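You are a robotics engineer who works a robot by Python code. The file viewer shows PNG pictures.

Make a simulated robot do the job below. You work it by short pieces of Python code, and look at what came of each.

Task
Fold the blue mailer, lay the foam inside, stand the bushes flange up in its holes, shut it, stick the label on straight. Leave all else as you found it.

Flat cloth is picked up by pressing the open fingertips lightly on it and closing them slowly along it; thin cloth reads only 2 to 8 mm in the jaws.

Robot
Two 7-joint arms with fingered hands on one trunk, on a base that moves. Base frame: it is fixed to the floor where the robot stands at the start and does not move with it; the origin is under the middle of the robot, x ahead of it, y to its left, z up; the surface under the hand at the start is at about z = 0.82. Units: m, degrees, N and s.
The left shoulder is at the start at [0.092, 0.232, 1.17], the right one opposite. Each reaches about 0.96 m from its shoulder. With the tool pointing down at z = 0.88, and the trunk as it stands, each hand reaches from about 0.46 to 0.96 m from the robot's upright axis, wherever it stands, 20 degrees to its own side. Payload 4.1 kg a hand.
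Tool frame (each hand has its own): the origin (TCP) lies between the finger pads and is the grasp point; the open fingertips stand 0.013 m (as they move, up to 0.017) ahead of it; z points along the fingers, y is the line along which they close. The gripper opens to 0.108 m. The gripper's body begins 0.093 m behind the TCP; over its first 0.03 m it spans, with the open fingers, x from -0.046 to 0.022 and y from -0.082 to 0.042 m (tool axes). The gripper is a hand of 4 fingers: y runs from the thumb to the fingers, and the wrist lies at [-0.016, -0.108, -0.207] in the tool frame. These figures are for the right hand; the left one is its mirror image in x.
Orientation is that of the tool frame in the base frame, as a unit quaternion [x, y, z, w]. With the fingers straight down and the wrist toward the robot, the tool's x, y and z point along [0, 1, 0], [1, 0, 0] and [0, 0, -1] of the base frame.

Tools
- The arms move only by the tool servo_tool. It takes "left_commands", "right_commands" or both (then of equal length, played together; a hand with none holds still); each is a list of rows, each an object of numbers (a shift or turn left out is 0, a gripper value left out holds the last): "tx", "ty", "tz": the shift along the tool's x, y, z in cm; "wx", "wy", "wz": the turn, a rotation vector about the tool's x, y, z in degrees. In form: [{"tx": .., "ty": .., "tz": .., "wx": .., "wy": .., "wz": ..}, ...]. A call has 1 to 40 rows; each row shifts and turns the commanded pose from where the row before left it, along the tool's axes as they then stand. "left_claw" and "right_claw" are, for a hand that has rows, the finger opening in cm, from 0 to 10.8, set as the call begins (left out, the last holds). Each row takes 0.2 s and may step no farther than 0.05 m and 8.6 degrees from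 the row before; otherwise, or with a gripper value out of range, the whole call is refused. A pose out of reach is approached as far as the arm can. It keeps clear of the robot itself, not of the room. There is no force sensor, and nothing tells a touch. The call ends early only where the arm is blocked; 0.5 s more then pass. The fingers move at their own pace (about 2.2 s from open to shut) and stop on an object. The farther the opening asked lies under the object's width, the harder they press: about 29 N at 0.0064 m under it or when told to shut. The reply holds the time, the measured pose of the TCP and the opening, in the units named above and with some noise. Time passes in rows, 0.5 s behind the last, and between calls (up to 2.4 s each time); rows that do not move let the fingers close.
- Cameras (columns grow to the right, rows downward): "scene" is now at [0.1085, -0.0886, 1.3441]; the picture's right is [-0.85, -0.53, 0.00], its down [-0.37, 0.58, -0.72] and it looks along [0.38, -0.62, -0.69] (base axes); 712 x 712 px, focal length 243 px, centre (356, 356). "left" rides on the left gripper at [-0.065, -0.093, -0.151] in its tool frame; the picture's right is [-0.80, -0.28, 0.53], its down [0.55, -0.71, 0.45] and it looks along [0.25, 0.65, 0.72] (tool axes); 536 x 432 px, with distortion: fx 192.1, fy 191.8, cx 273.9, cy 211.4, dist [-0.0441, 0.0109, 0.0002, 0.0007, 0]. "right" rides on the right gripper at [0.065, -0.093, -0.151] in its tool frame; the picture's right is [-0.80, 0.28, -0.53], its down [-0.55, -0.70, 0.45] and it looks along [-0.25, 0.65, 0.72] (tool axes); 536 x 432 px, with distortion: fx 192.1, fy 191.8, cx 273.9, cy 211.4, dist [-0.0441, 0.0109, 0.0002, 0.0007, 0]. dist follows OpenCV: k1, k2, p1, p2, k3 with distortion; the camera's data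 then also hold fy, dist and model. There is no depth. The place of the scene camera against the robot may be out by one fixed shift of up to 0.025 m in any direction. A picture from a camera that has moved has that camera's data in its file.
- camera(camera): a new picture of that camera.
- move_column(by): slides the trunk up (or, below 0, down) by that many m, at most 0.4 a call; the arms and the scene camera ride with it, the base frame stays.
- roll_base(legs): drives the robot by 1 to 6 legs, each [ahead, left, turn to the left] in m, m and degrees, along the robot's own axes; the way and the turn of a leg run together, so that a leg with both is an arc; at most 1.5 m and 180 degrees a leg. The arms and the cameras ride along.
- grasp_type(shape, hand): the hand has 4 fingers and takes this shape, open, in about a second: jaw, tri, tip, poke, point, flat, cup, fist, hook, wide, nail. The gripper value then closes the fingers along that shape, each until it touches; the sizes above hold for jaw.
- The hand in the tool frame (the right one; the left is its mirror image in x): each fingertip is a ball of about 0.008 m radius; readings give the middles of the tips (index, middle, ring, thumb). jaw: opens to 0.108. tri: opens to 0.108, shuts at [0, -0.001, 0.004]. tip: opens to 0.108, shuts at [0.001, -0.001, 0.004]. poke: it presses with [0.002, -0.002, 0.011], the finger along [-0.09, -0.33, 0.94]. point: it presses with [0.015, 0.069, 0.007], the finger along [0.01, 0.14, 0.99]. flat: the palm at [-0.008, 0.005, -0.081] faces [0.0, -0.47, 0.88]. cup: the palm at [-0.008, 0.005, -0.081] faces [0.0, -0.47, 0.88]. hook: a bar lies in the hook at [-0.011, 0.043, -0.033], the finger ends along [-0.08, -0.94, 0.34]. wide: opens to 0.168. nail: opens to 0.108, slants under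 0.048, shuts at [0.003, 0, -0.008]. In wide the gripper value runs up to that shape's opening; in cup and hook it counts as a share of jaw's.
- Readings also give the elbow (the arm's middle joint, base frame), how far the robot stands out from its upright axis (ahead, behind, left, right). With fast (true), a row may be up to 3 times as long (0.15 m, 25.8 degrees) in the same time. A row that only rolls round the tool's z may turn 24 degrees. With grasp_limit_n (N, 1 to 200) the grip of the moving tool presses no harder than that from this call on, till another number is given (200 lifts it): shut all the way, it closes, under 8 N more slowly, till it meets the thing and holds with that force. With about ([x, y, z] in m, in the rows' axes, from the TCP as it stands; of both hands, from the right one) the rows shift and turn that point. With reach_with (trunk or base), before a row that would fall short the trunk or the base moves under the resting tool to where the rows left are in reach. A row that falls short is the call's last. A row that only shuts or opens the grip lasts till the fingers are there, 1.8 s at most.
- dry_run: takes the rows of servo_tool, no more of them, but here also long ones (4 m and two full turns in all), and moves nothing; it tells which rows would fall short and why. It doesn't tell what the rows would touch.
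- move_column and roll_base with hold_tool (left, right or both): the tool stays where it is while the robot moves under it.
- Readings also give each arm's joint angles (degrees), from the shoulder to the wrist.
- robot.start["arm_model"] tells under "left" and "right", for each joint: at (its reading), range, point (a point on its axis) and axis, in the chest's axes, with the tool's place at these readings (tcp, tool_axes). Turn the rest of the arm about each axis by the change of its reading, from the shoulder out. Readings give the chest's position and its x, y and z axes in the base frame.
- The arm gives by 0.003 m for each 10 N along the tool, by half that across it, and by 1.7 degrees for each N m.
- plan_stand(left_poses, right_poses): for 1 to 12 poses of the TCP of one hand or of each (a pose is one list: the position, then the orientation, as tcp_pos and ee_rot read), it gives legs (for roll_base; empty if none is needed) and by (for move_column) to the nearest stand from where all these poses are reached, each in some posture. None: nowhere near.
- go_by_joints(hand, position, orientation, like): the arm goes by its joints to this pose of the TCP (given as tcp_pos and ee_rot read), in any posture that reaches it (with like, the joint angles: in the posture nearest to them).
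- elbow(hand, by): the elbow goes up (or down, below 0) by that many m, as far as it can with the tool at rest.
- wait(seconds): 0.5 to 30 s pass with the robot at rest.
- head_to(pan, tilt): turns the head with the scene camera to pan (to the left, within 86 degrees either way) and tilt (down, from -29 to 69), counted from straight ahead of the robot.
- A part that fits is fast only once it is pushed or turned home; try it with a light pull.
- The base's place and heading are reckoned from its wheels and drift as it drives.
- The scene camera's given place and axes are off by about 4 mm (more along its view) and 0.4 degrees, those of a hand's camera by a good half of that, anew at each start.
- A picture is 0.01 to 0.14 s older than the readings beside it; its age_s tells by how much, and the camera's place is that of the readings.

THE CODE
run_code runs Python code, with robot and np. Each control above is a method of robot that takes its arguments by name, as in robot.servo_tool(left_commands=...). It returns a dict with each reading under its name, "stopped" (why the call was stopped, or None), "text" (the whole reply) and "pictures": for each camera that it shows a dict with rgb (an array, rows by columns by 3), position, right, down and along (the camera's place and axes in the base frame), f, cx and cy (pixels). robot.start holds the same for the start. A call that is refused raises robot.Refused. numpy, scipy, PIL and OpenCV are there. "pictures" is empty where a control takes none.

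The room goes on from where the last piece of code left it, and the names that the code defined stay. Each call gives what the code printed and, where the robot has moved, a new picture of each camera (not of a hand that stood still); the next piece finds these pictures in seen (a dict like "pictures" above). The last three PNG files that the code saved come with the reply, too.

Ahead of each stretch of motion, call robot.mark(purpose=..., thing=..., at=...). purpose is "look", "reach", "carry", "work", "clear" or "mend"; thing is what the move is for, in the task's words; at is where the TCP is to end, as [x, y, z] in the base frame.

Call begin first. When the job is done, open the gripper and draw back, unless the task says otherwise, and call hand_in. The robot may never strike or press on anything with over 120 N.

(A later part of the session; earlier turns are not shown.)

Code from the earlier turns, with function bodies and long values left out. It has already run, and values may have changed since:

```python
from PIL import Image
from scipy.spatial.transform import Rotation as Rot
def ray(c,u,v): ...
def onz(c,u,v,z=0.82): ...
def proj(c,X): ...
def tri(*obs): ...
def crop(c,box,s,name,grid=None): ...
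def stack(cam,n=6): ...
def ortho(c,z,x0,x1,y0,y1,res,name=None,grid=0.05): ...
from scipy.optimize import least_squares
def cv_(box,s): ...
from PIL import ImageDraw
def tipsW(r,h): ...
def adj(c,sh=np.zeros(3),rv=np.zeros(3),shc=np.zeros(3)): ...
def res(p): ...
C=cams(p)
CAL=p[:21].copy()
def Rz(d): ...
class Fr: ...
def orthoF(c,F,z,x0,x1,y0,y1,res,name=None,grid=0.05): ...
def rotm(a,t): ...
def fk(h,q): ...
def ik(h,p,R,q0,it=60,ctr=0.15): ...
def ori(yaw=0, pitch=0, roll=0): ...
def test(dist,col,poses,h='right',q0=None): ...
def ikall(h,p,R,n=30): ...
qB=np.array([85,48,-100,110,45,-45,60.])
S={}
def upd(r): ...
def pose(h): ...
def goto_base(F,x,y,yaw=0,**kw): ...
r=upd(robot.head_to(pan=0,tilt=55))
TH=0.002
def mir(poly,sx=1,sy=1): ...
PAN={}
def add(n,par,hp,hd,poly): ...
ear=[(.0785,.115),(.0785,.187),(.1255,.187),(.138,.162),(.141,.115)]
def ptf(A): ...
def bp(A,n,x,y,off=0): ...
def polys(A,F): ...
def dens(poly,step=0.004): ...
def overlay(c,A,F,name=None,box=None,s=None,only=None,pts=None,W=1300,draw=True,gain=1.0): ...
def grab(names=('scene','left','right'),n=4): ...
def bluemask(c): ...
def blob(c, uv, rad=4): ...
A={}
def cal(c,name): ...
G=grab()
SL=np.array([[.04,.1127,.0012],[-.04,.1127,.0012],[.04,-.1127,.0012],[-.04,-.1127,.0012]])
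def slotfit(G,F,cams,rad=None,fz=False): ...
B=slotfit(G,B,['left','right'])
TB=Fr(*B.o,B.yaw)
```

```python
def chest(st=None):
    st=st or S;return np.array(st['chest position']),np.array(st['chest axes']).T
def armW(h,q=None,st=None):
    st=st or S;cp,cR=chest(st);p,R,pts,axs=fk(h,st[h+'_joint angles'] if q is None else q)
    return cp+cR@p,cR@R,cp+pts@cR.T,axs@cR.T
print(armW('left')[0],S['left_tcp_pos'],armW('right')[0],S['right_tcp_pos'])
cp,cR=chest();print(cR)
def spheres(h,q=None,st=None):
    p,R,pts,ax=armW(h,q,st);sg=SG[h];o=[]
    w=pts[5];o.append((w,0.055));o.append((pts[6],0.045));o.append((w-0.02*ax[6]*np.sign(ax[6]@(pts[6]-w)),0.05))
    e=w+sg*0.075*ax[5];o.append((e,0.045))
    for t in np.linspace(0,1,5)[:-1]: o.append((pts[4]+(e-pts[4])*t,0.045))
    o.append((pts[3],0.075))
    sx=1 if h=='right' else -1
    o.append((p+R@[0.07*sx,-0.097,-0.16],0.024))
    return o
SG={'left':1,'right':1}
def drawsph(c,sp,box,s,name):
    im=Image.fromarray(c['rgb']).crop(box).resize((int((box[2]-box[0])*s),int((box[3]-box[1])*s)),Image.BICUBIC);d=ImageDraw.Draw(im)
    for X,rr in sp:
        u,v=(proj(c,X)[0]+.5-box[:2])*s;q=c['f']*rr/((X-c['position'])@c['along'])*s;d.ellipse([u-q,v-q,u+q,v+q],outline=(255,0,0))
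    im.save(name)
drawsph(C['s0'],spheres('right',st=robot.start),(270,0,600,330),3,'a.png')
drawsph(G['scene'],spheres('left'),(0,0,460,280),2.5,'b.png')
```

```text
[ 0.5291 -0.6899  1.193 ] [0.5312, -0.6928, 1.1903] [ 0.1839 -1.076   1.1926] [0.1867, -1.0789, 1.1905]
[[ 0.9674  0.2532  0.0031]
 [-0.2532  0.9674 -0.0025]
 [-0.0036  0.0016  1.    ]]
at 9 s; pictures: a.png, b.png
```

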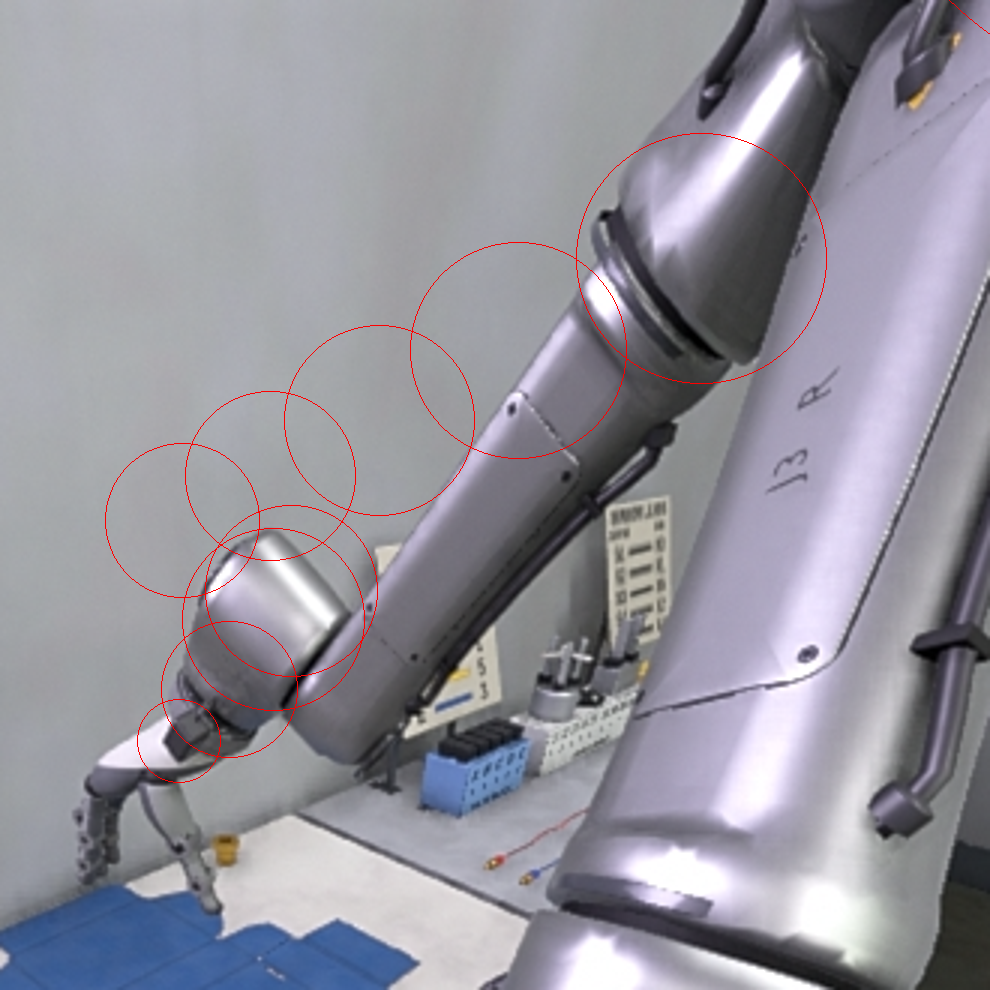

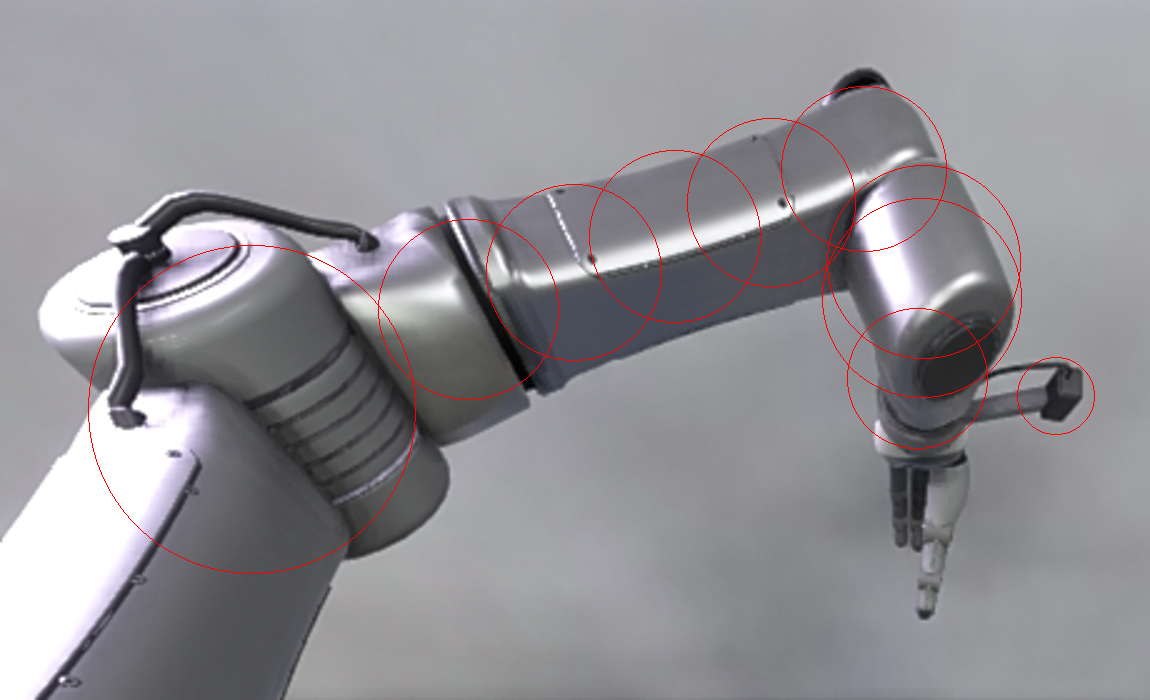

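```python
SG={'left':1,'right':-1}
from scipy.spatial.transform import Slerp
CMD={}
def sync(*hs):
    for h in hs or ('left','right'): CMD[h]=pose(h)
def PW(F,p,yaw=0,pitch=0,roll=0): return F.w(p),F.R@ori(yaw,pitch,roll)
def seg(a,b,step=0.04,rstep=7.5,n=None):
    ang=np.degrees(np.linalg.norm(Rot.from_matrix(a[1].T@b[1]).as_rotvec()))
    n=n or max(1,int(np.ceil(max(np.linalg.norm(b[0]-a[0])/step,ang/rstep)-1e-9)))
    sl=Slerp([0,1],Rot.from_matrix([a[1],b[1]]));return [(a[0]+(b[0]-a[0])*t,sl(t).as_matrix()) for t in np.linspace(0,1,n+1)[1:]]
def chain(a,*wps):
    o=[]
    for w in wps:
        if len(w)==2 and np.ndim(w[1])==2: w=(w,0.04)
        o+=seg(a,w[0],w[1]);a=w[0]
    return o
def smooth(a,ps,it=1):
    pts=np.array([a[0]]+[p[0] for p in ps])
    for i in range(it): pts[1:-1]=(pts[:-2]+2*pts[1:-1]+pts[2:])/4
    return [(x,p[1]) for x,p in zip(pts[1:],ps)]
def torows(a,ps):
    o=[]
    for b in ps:
        t=a[1].T@(b[0]-a[0])*100;w=np.degrees(Rot.from_matrix(a[1].T@b[1]).as_rotvec())
        o.append(dict(zip(('tx','ty','tz','wx','wy','wz'),map(float,np.r_[t,w]))));a=b
    return o
def handsph(h,p,R):
    sx=1 if h=='right' else -1
    return [(p+R@[x*sx,y,z],rr) for x,y,z,rr in[(-.013,-.04,-.125,.042),(-.013,0,-.1,.04),(-.013,.04,-.085,.038),(-.01,.03,-.04,.03),(0,-.04,-.06,.025),(0,0,-.005,.012)]]
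def card_d(X):
    x=TB.l(X);o=np.array([-0.155,0.312,0]);e1=np.array([-0.0323,0.418,0]);e2=np.array([0.145,0.012,0.261]);d=x-o
    a=np.clip(d@e1/(e1@e1),0,1);b=np.clip(d@e2/(e2@e2),0,1);return np.linalg.norm(d-a*e1-b*e2)
def allsph(h,q):
    p,R,_,_=armW(h,q);return spheres(h,q)+handsph(h,p,R)
def clear(h,q):
    sp=allsph(h,q)
    return min(card_d(X)-rr for X,rr in sp),min(0.368-TB.l(X)[0]-rr for X,rr in sp),min(TB.l(X)[2]-rr for X,rr in sp[:-3])
def ikW(h,P_,q0=None,**k):
    cp,cR=chest();off=pose(h)[0]-armW(h)[0]
    return ik(h,cR.T@(P_[0]-off-cp),cR.T@P_[1],S[h+'_joint angles'] if q0 is None else q0,**k)
def armarm(qL,qR):
    a=allsph('left',qL);b=allsph('right',qR);return min(np.linalg.norm(x-y)-r1-r2 for x,r1 in a for y,r2 in b)
def check(L=None,R=None,q0=None,verbose=True):
    q={h:np.array(S[h+'_joint angles']) for h in('left','right')};q.update(q0 or {});n=max(len(L or []),len(R or []));log={h:[] for h in q};aa=[]
    for i in range(n):
        for h,ps in(('left',L),('right',R)):
            if ps and i<len(ps):
                q[h],e,mg,_=ikW(h,ps[i],q[h],it=14,ctr=0.05);log[h].append((e,mg,*clear(h,q[h])))
        aa.append(armarm(q['left'],q['right']))
    for h in log:
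        if log[h]:
            a=np.array(log[h]);print(h,'n',len(a),'err %.3f margin %.0f card %.3f wall %.3f table %.3f'%(a[:,0].max(),*a[:,1:].min(0)),'q',q[h].round())
    print('arm-arm %.3f at %d'%(min(aa),int(np.argmin(aa))));return q
def show(F=None):
    F=F or B
    for h in('left','right'):
        p,R=pose(h);print(h,S[h+'_shape'],'gap',S[h+'_finger_gap'],'tcp',F.l(p),'err mm',(F.R.T@(p-CMD[h][0])*1000).round(1),'rot',np.degrees(Rot.from_matrix(CMD[h][1].T@R).as_rotvec()).round(1),'q',np.round(S[h+'_joint angles']).astype(int).tolist(),'card %.3f'%clear(h,S[h+'_joint angles'])[0])
def tips(h,F=None): return (F or B).l(tipsW(S,h))
def run(L=None,R=None,lc=None,rc=None,quiet=False,**kw):
    n=max(len(L or []),len(R or []));a={}
    if L: L=L+[L[-1]]*(n-len(L))
    if R: R=R+[R[-1]]*(n-len(R))
    for i in range(0,n,40):
        a={}
        if L: a['left_commands']=torows(CMD['left'],L[i:i+40])
        if R: a['right_commands']=torows(CMD['right'],R[i:i+40])
        if lc is not None and i==0: a['left_claw']=lc
        if rc is not None and i==0: a['right_claw']=rc
        r=upd(robot.servo_tool(**a,**kw))
        if L: CMD['left']=L[i:i+40][-1]
        if R: CMD['right']=R[i:i+40][-1]
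        if r['stopped']: print('STOPPED',r['stopped']);print(r['text'][:600]);break
    if not quiet: show()
    return r
def mark(purpose,thing,P_): robot.mark(purpose=purpose,thing=thing,at=[float(x) for x in (P_[0] if isinstance(P_,tuple) else P_)])
sync()
holdL=PW(B,[0.035,0.07,0.012],-55);preL=PW(B,[0.035,0.07,0.16],-55)
preR=PW(B,[-0.125,-0.08,0.16],20)
for h,P_ in(('left',holdL),('left',preL),('right',preR)):
  for q0 in(qB,np.array([95,45,-105,100,40,-30,50.])):
    q,e,mg,_=ikW(h,P_,q0,ctr=0.0);print(h,q.round(),round(e,3),np.round(clear(h,q),3))
    if P_ is not holdL:
        qs=np.linspace(S[h+'_joint angles'],q,15);print('  way',np.min([clear(h,x) for x in qs],0).round(3))
        print(np.array([B.l(armW(h,x)[0]) for x in qs[::2]]).round(2).tolist())
```

```text
left [  69.   47. -106.   99.   37.  -19.   49.] 0.0 [0.056 0.264 0.062]
left [  71.   46. -109.   98.   33.  -18.   53.] 0.0 [0.053 0.264 0.062]
left [  85.   56. -105.  114.   56.  -26.   42.] 0.0 [0.13  0.264 0.21 ]
  way [0.13  0.182 0.21 ]
[[0.11, -0.06, 0.37], [0.03, -0.13, 0.35], [-0.03, -0.17, 0.39], [-0.02, -0.19, 0.43], [0.03, -0.16, 0.43], [0.08, -0.1, 0.37], [0.09, -0.02, 0.27], [0.03, 0.07, 0.16]]
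left [  90.   55. -112.  113.   52.  -21.   48.] 0.0 [0.127 0.264 0.21 ]
  way [0.127 0.182 0.21 ]
[[0.11, -0.06, 0.37], [0.03, -0.13, 0.35], [-0.02, -0.17, 0.37], [-0.03, -0.18, 0.41], [0.02, -0.16, 0.4], [0.07, -0.11, 0.35], [0.08, -0.02, 0.26], [0.03, 0.07, 0.16]]
right [ 71.  50. -99. 143.  21. -79. 100.] 0.002 [0.365 0.415 0.209]
  way [0.365 0.37  0.189]
[[-0.13, -0.52, 0.37], [-0.13, -0.53, 0.31], [-0.12, -0.5, 0.25], [-0.1, -0.43, 0.2], [-0.09, -0.34, 0.16], [-0.09, -0.24, 0.15], [-0.1, -0.15, 0.15], [-0.13, -0.08, 0.16]]
right [  72.   50. -100.  143.   21.  -79.  101.] 0.002 [0.365 0.415 0.209]
  way [0.365 0.37  0.19 ]
[[-0.13, -0.52, 0.37], [-0.13, -0.53, 0.31], [-0.12, -0.5, 0.25], [-0.1, -0.43, 0.2], [-0.09, -0.34, 0.17], [-0.09, -0.24, 0.15], [-0.1, -0.15, 0.15], [-0.13, -0.08, 0.16]]
at 9 s; pictures: none, as the robot has not moved
```

```python
def gj(h,P_,like):
    r=upd(robot.go_by_joints(hand=h,position=[float(x) for x in P_[0]],orientation=[float(x) for x in Rot.from_matrix(P_[1]).as_quat()],like=[float(x) for x in like]))
    CMD[h]=P_
    if r['stopped']: print(r['stopped']);sync(h)
    return r
preL=PW(B,[0.035,0.06,0.13],-50);preR=PW(B,[-0.115,-0.085,0.09],15)
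qL,e,_,_=ikW('left',preL,[90,55,-112,113,52,-21,48],ctr=0);qR,e2,_,_=ikW('right',preR,[80,50,-105,130,25,-70,90],ctr=0)
print(qL,e,qR,e2,armarm(qL,qR),min(armarm(qL,x) for x in np.linspace(S['right_joint angles'],qR,15)))
mark('reach','blue mailer',preL);gj('left',preL,qL)
mark('reach','blue mailer front wall',preR)
upd(robot.grasp_type(shape='nail',hand='right'))
gj('right',preR,qR);show();print(S['right_fingertips'])
```

```text
[  82.2529   53.0205 -106.4881  111.6494   43.0622  -27.185    55.7838] 8.568997772561682e-16 [  67.3424   46.6759 -105.7219  134.8469   13.1757  -77.3217  106.847 ] 4.2192196459540803e-16 0.11918731311005606 0.11918731311005606
left jaw gap 0.1078 tcp [0.0341 0.0622 0.1311] err mm [-0.9  2.2  1.1] rot [ 0.1 -0.2 -0.1] q [81, 53, -104, 112, 44, -29, 54] card 0.112
right nail gap 0.1037 tcp [-0.1151 -0.0855  0.0891] err mm [-0.1 -0.5 -0.9] rot [-0.1  0.1 -0.1] q [64, 47, -102, 135, 13, -79, 103] card 0.367
[[0.0009, 0.0584, 0.0036], [-0.0094, -0.0039, -0.0516], [-0.0263, -0.0086, -0.0601], [-0.008, -0.0611, 0.0018]]
at 18 s; pictures: scene, right, left
```

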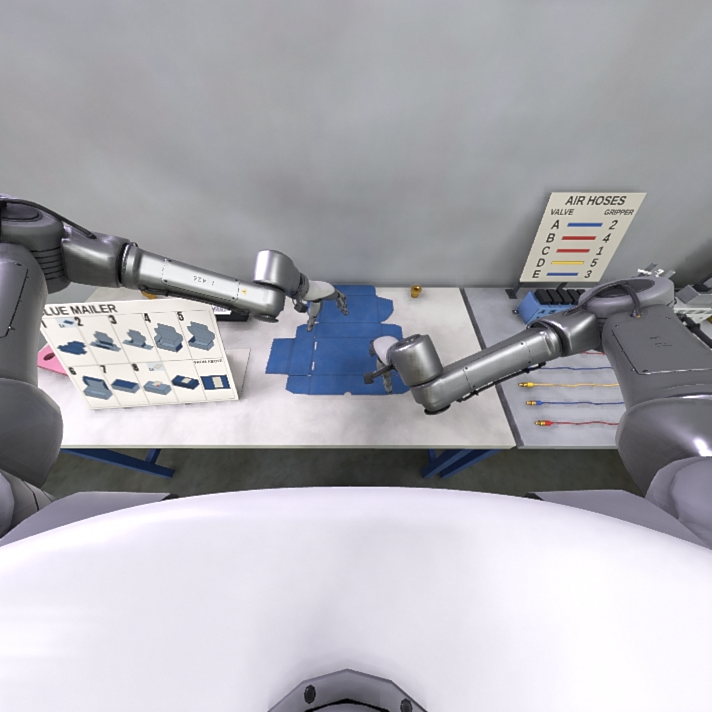

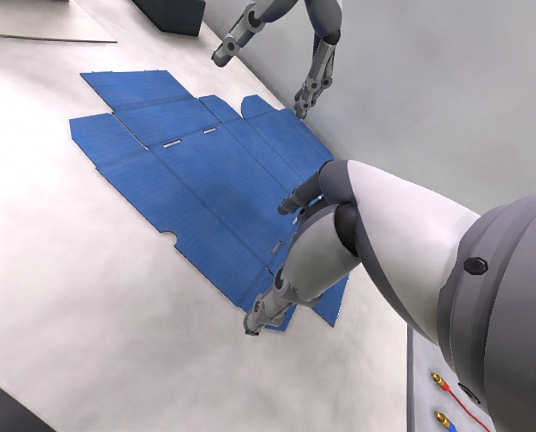

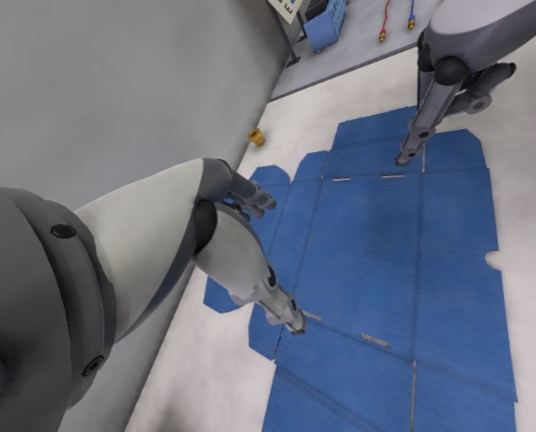

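```python
L=seg(CMD['left'],PW(B,[0.035,0.06,0.022],-50),n=8);R=seg(CMD['right'],PW(B,[-0.125,-0.085,0.03],0),n=8)
check(L,R)
mark('reach','blue mailer front wall',R[-1])
run(L,R,lc=0,rc=3.6)
print(S['right_fingertips'],S['left_fingertips'])
G=grab()
crop(G['right'],(200,180,360,350),7,'a.png',10)
overlay(G['left'],A,B,'b.png',box=(340,60,536,260),pts=tipsW(S,'right'),draw=False)
overlay(G['right'],A,B,'c.png',box=(100,20,340,240),pts=tipsW(S,'left'),draw=True)
```

```text
left n 8 err 0.000 margin 33 card 0.068 wall 0.263 table 0.069 q [ 64.  46. -97. 101.  37. -29.  48.]
right n 8 err 0.000 margin 10 card 0.340 wall 0.408 table 0.080 q [ 49.  39. -95. 128.   8. -91. 108.]
arm-arm 0.117 at 0
left jaw gap 0.0323 tcp [0.0347 0.0603 0.022 ] err mm [-0.3  0.3  0. ] rot [ 0.1 -0.2 -0.1] q [67, 46, -101, 101, 34, -27, 54] card 0.067
right nail gap 0.0359 tcp [-0.1257 -0.0846  0.0301] err mm [-0.7  0.4  0.1] rot [ 0.3 -0.  -0.1] q [56, 40, -102, 128, 9, -89, 114] card 0.342
[[0.0014, 0.0249, -0.0078], [-0.0094, -0.0039, -0.0516], [-0.0273, -0.0078, -0.0596], [-0.0014, -0.0262, -0.0095]] [[-0.0082, 0.0239, 0.0053], [0.0098, 0.0203, 0.0036], [0.0268, 0.0206, 0.0001], [0.0016, -0.0264, 0.0039]]
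at 22 s; pictures: scene, right, left, a.png, b.png, c.png
```

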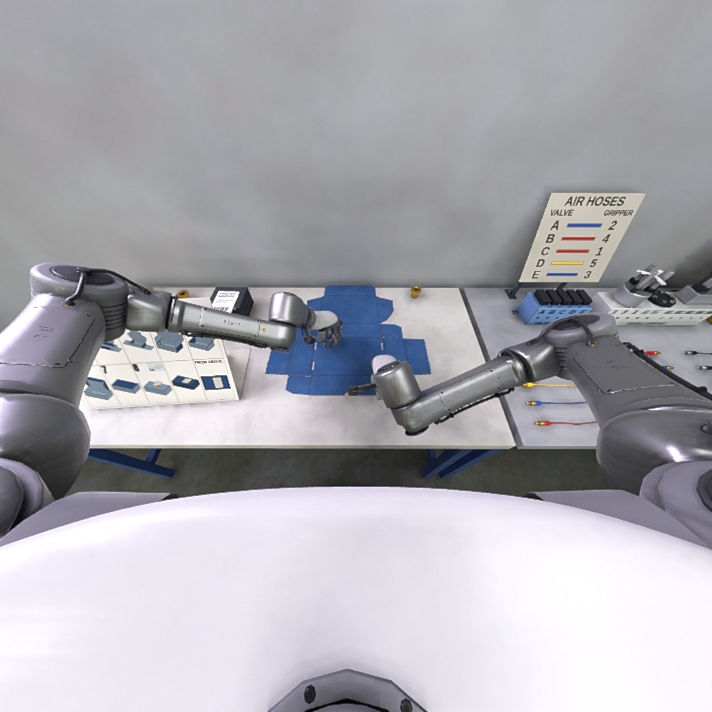

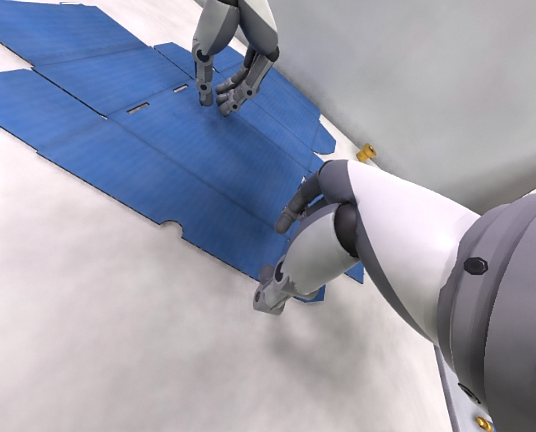

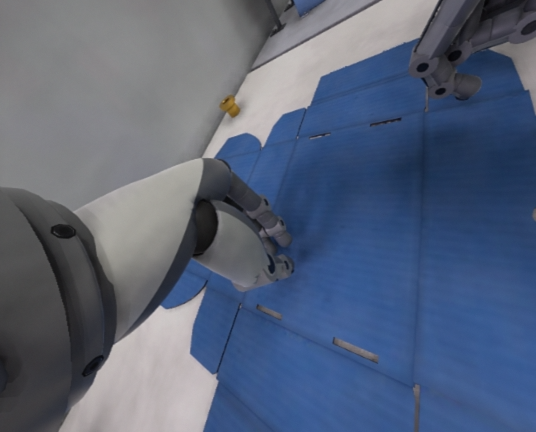

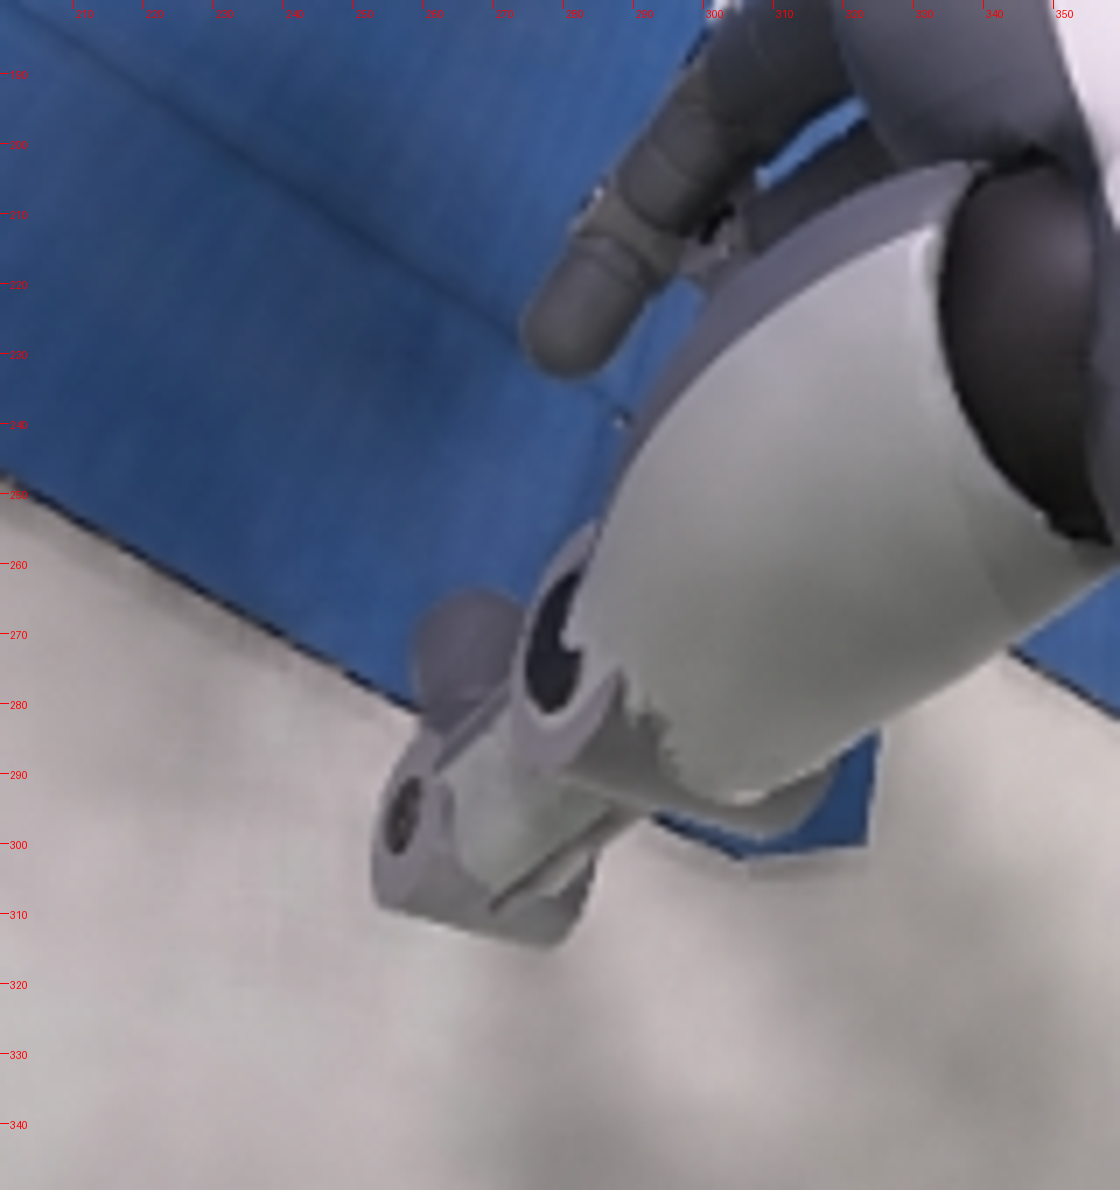

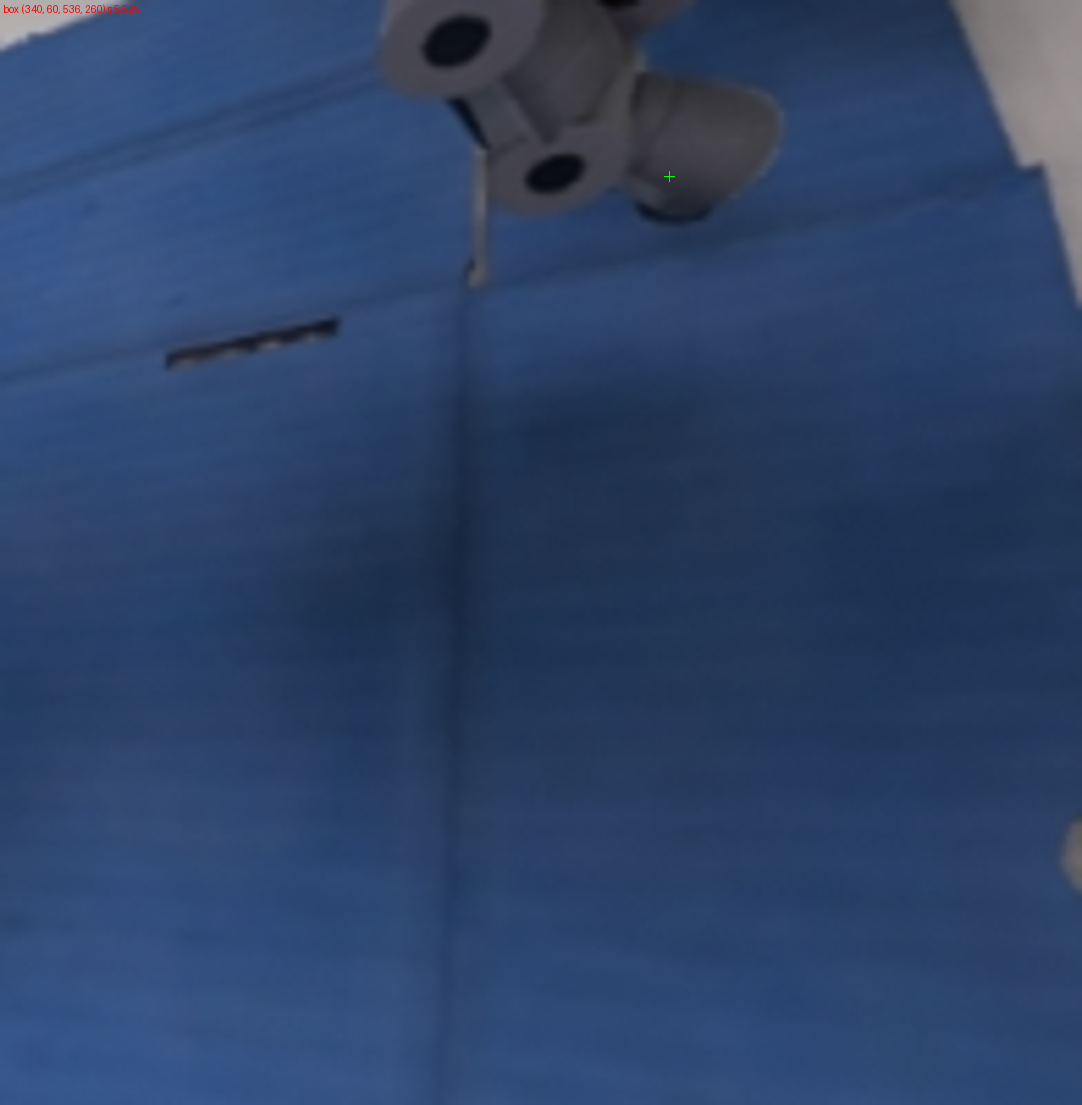

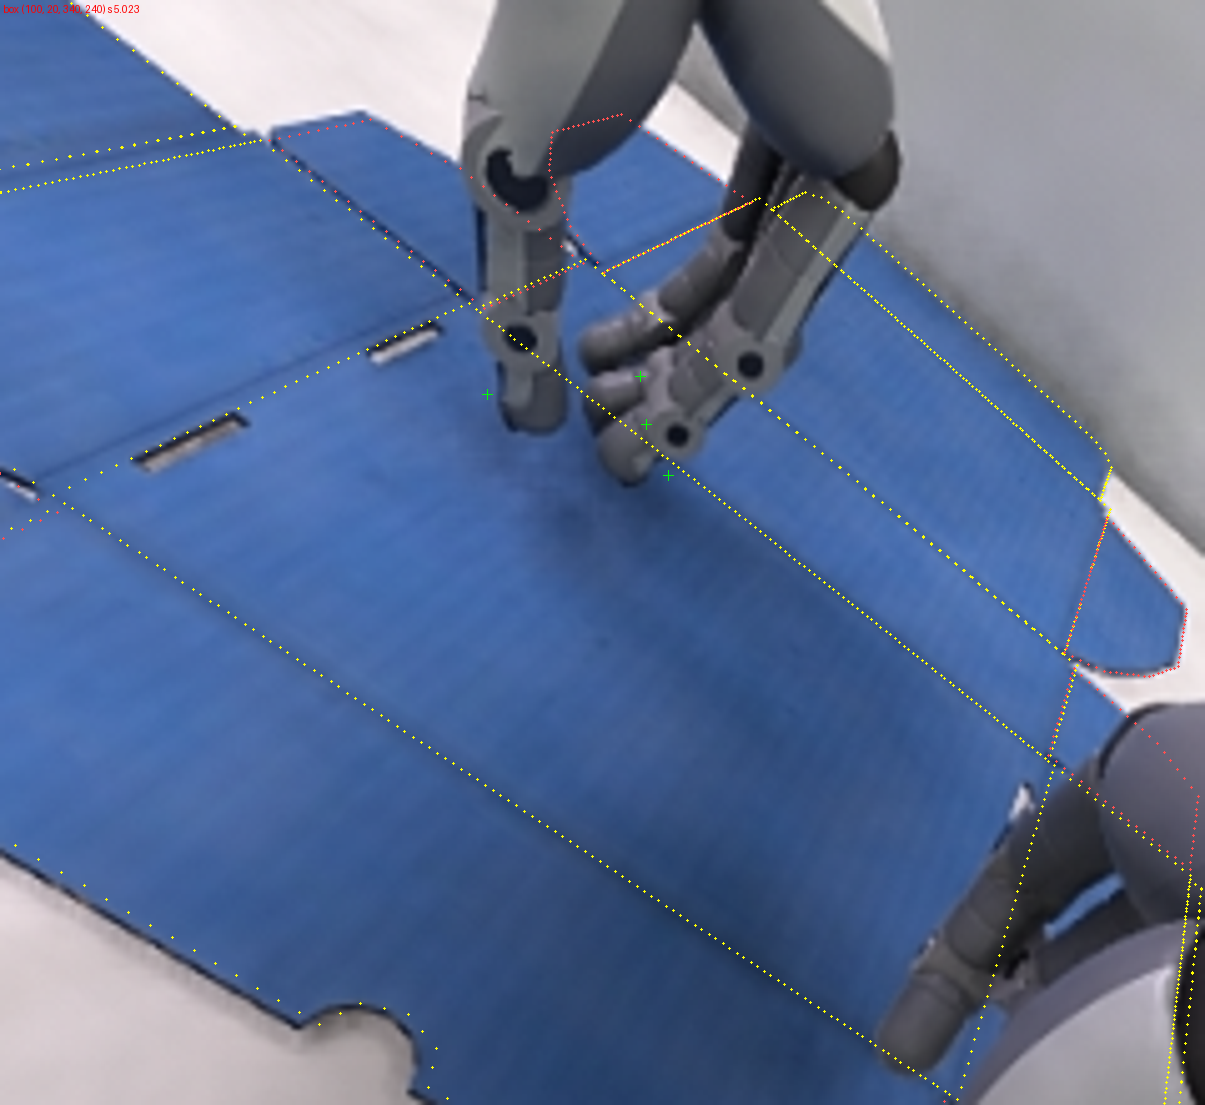

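```python
G=grab(n=8)
overlay(G['left'],A,B,'a.png',box=(390,0,536,130),pts=tipsW(S,'right'),draw=False,gain=1.8)
print(proj(G['left'],tipsW(S,'right')))
overlay(G['right'],A,B,'b.png',box=(180,50,260,130),draw=False,gain=1.5,W=1100)
overlay(G['left'],A,B,'c.png',box=(230,195,320,300),draw=False,gain=1.8,W=1100)
```

```text
[[460.7241  91.4888]
 [563.9726 -27.626 ]
 [592.3868 -85.0684]
 [589.1417  50.8674]]
at 22 s; pictures: a.png, b.png, c.png
```

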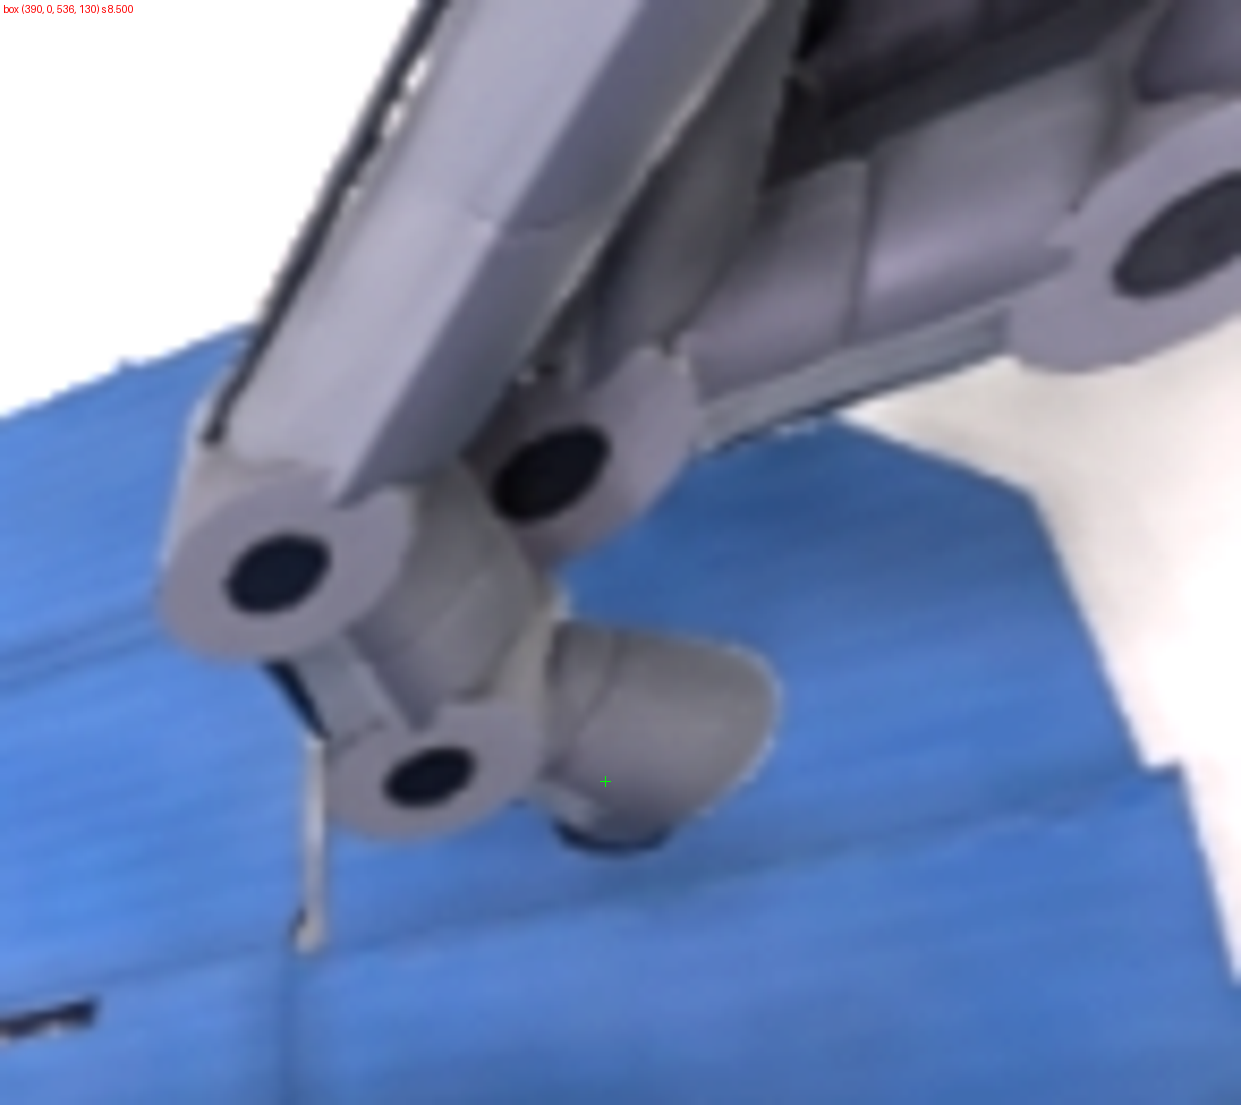

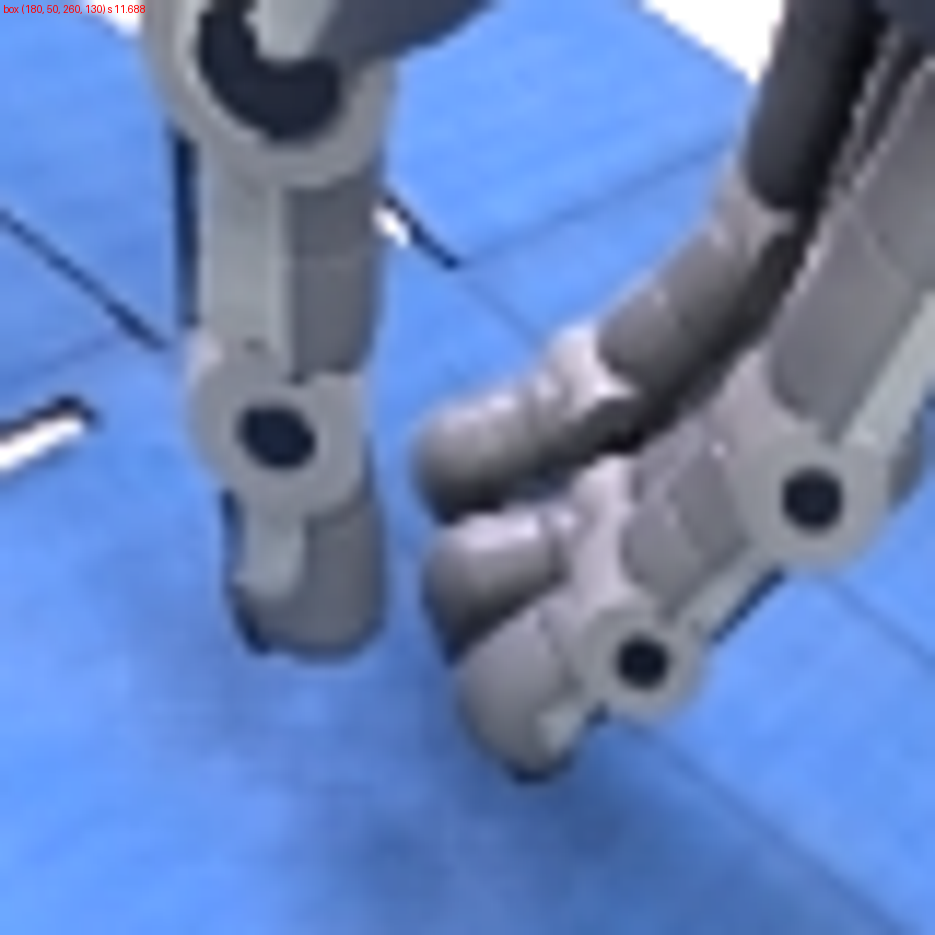

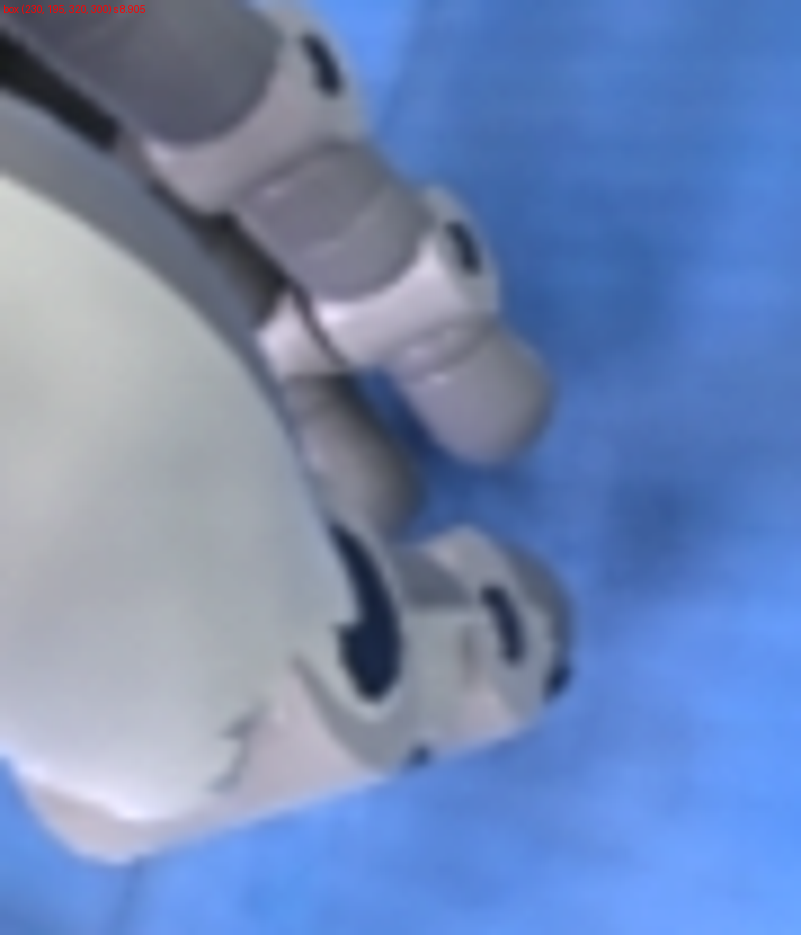

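```python
def PT(F,p,tp,yaw=0,pitch=0,roll=0):
    R=F.R@ori(yaw,pitch,roll);return F.w(p)-R@np.asarray(tp),R
THR=np.array([-0.0014,-0.0262,-0.0095]);IXR=np.array([0.0014,0.0249,-0.0078])
L=seg(CMD['left'],PW(B,[0.035,0.06,0.0115],-50),n=4);R=seg(CMD['right'],PT(B,[-0.159,-0.075,0.009],THR,0,7),n=4)
check(L,R)
mark('reach','blue mailer front wall',R[-1])
run(L,R)
print(S['right_fingertips'],S['left_fingertips']);print(tips('right'),tips('left'))
```

```text
left n 4 err 0.000 margin 44 card 0.065 wall 0.263 table 0.060 q [ 64.  46. -98. 100.  35. -28.  50.]
right n 4 err 0.000 margin 17 card 0.331 wall 0.422 table 0.056 q [  46.   36. -101.  123.   -4.  -92.  112.]
arm-arm 0.130 at 0
left jaw gap 0.0 tcp [0.0342 0.0603 0.012 ] err mm [-0.8  0.3  0.5] rot [ 0.  -0.1 -0.1] q [66, 46, -101, 100, 33, -26, 53] card 0.064
right nail gap 0.0359 tcp [-0.1321 -0.0724  0.0034] err mm [-0.3  1.2  0.6] rot [0.  0.3 0.1] q [52, 36, -106, 123, -2, -92, 118] card 0.331
[[0.0014, 0.0249, -0.0078], [-0.0094, -0.0039, -0.0516], [-0.0273, -0.0078, -0.0596], [-0.0012, -0.0268, -0.0086]] [[-0.0111, 0.0061, 0.0055], [0.0106, -0.0058, -0.0012], [0.0268, 0.0046, -0.0002], [-0.0034, 0.0011, 0.0008]]
[[-0.1084 -0.071   0.0142]
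 [-0.1423 -0.082   0.0541]
 [-0.1472 -0.0999  0.0615]
 [-0.1598 -0.0736  0.0087]] [[0.0296 0.0485 0.0065]
 [0.0386 0.0716 0.0132]
 [0.0577 0.0741 0.0121]
 [0.0323 0.0573 0.0112]]
at 23 s; pictures: scene, right, left
```

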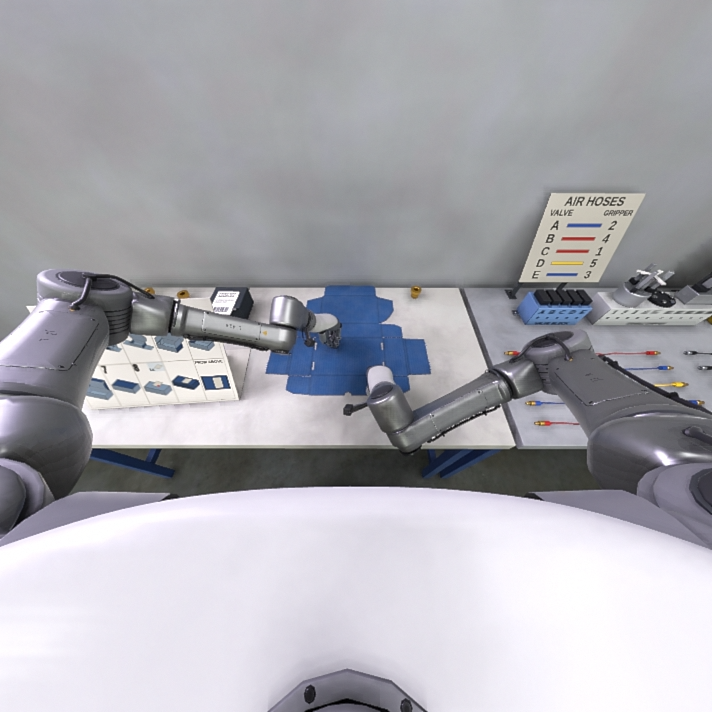

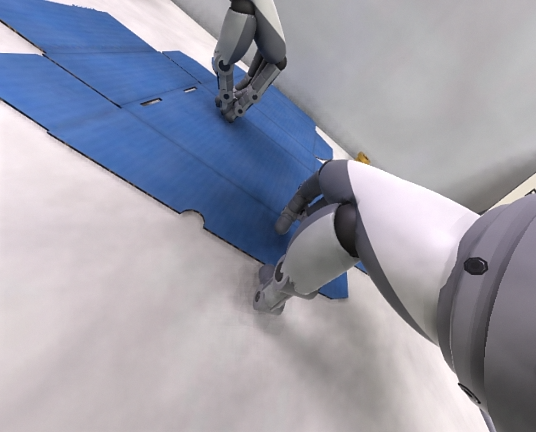

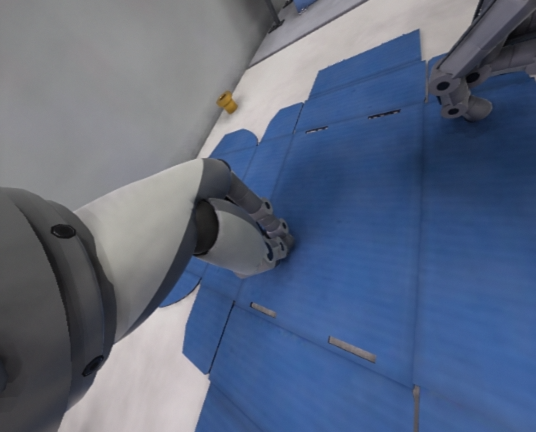

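```python
def dP(P_,d,F=None): return P_[0]+(F or B).R@np.asarray(d,float),P_[1]
L=seg(CMD['left'],dP(CMD['left'],[0,0,-.003]),n=2);R=seg(CMD['right'],dP(CMD['right'],[0,0,-.003]),n=2)
run(L,R)
print(S['right_fingertips'],S['left_fingertips']);print(tips('right'),tips('left'))
def meas(n=6):
    o={h:[] for h in('left','right')}
    for i in range(n):
        r=robot.camera(camera='left')
        if 'left_tcp_pos' not in r: print(r.keys());return
        upd(r)
        for h in o:o[h].append(S[h+'_tcp_pos'])
    for h in o: print(h,(B.R.T@(np.mean(o[h],0)-CMD[h][0])*1000).round(2),(np.std(o[h],0)*1000).round(2))
meas()
```

```text
left jaw gap 0.0 tcp [0.0373 0.062  0.0108] err mm [2.3 2.  2.3] rot [-0.1 -0.1 -0.3] q [66, 46, -101, 99, 33, -26, 53] card 0.063
right nail gap 0.0359 tcp [-0.1324 -0.074  -0.0012] err mm [-0.6 -0.4 -1. ] rot [-0.1  0.  -0.1] q [52, 36, -106, 123, -3, -92, 118] card 0.330
[[0.0014, 0.0249, -0.0078], [-0.0094, -0.0039, -0.0516], [-0.0273, -0.0078, -0.0596], [-0.0012, -0.0268, -0.0086]] [[-0.012, 0.0065, 0.0047], [0.0101, -0.0065, -0.0012], [0.0268, 0.0046, -0.0002], [-0.0039, 0.0054, -0.0008]]
[[-0.1087 -0.0726  0.0096]
 [-0.1427 -0.0835  0.0495]
 [-0.1475 -0.1014  0.057 ]
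 [-0.1601 -0.0753  0.004 ]] [[0.0323 0.0492 0.0061]
 [0.0408 0.0735 0.012 ]
 [0.0607 0.0758 0.0109]
 [0.0378 0.0553 0.0116]]
dict_keys(['stopped', 'text', 'taken', 'pictures'])
at 25 s; pictures: scene, right
```

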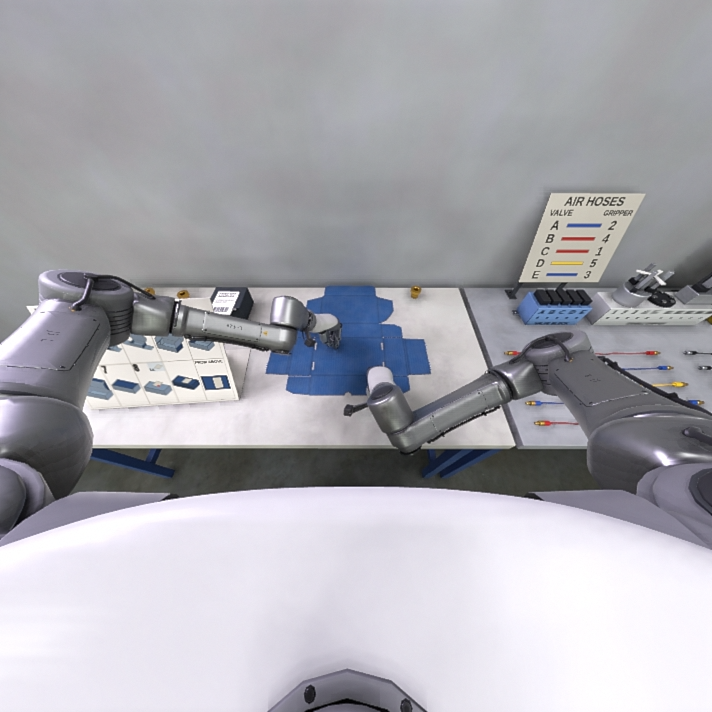

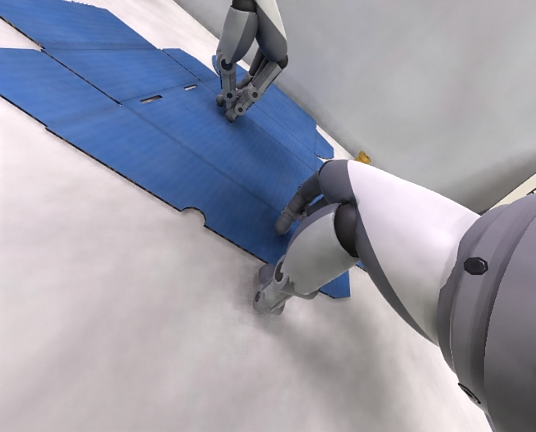

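```python
R=seg(CMD['right'],dP(CMD['right'],[0,0,-.003]),n=2)
run(None,R)
print(S['right_fingertips']);print(tips('right'))
G=grab()
for cams in (['left'],['right'],['left','right']): slotfit(G,B,cams,fz=True)
```

```text
left jaw gap 0.0 tcp [0.0355 0.0588 0.0111] err mm [ 0.5 -1.2  2.6] rot [-0.1 -0.  -0.2] q [66, 46, -101, 99, 33, -26, 53] card 0.063
right nail gap 0.0359 tcp [-0.1324 -0.0735 -0.0031] err mm [-0.5  0.1  0.1] rot [-0.1  0.2 -0.1] q [52, 35, -107, 122, -3, -92, 118] card 0.329
[[0.0014, 0.0249, -0.0078], [-0.0094, -0.0039, -0.0516], [-0.0273, -0.0078, -0.0596], [-0.0011, -0.0263, -0.0089]]
[[-0.1086 -0.0721  0.0077]
 [-0.1426 -0.0831  0.0476]
 [-0.1474 -0.101   0.055 ]
 [-0.1596 -0.0747  0.0025]]
[  0.4416  -0.6007 -12.7806   0.8229] [('l', [0.5, 3.3]), ('l', [-0.7, -0.8]), ('l', [-1.1, 1.3]), ('l', [4.0, -1.4])]
[ 0.4234 -0.6087 -9.1791  0.8392] [('r', [0.3, -4.6]), ('r', [-0.3, 1.6]), ('r', [4.3, 8.7]), ('r', [-0.9, -3.2])]
[  0.4415  -0.6021 -12.4264   0.8248] [('l', [0.1, 2.0]), ('l', [-0.3, -3.0]), ('l', [-2.1, -0.2]), ('l', [2.9, -3.5]), ('r', [0.1, -1.6]), ('r', [-0.2, 0.7]), ('r', [-5.3, 8.3]), ('r', [-15.2, -7.3])]
at 27 s; pictures: scene
```

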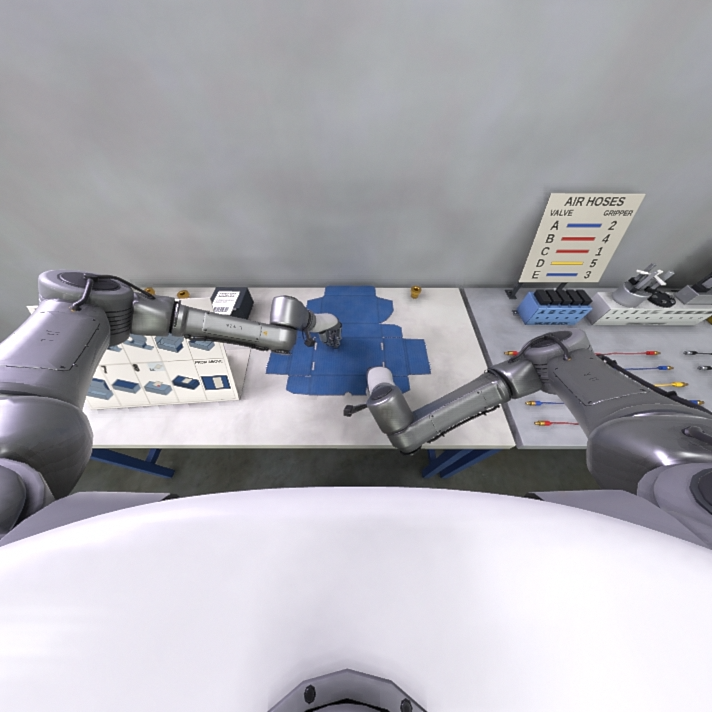

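```python
R=seg(CMD['right'],PT(B,[-0.159,-0.075,0.0],THR,0,10),n=2)
run(None,R)
print(S['right_fingertips']);print(tips('right'))
G=grab()
overlay(G['right'],A,B,'a.png',box=(100,60,380,330))
overlay(G['left'],A,B,'b.png',box=(220,20,536,400),gain=1.5)
```

```text
left jaw gap 0.0 tcp [0.0357 0.059  0.0111] err mm [ 0.7 -1.   2.6] rot [-0.1 -0.1 -0.3] q [66, 46, -101, 99, 33, -26, 53] card 0.063
right nail gap 0.0357 tcp [-0.1322 -0.0727 -0.0031] err mm [-0.6  0.9  1.7] rot [ 0.5  0.3 -0.1] q [51, 35, -108, 122, -6, -93, 119] card 0.331
[[0.0014, 0.0249, -0.0078], [-0.0094, -0.0039, -0.0516], [-0.0273, -0.0078, -0.0596], [-0.0011, -0.0263, -0.0089]]
[[-0.1089 -0.0713  0.0087]
 [-0.1445 -0.0823  0.0471]
 [-0.1496 -0.1003  0.0543]
 [-0.1596 -0.0739  0.0014]]
at 33 s; pictures: scene, a.png, b.png
```

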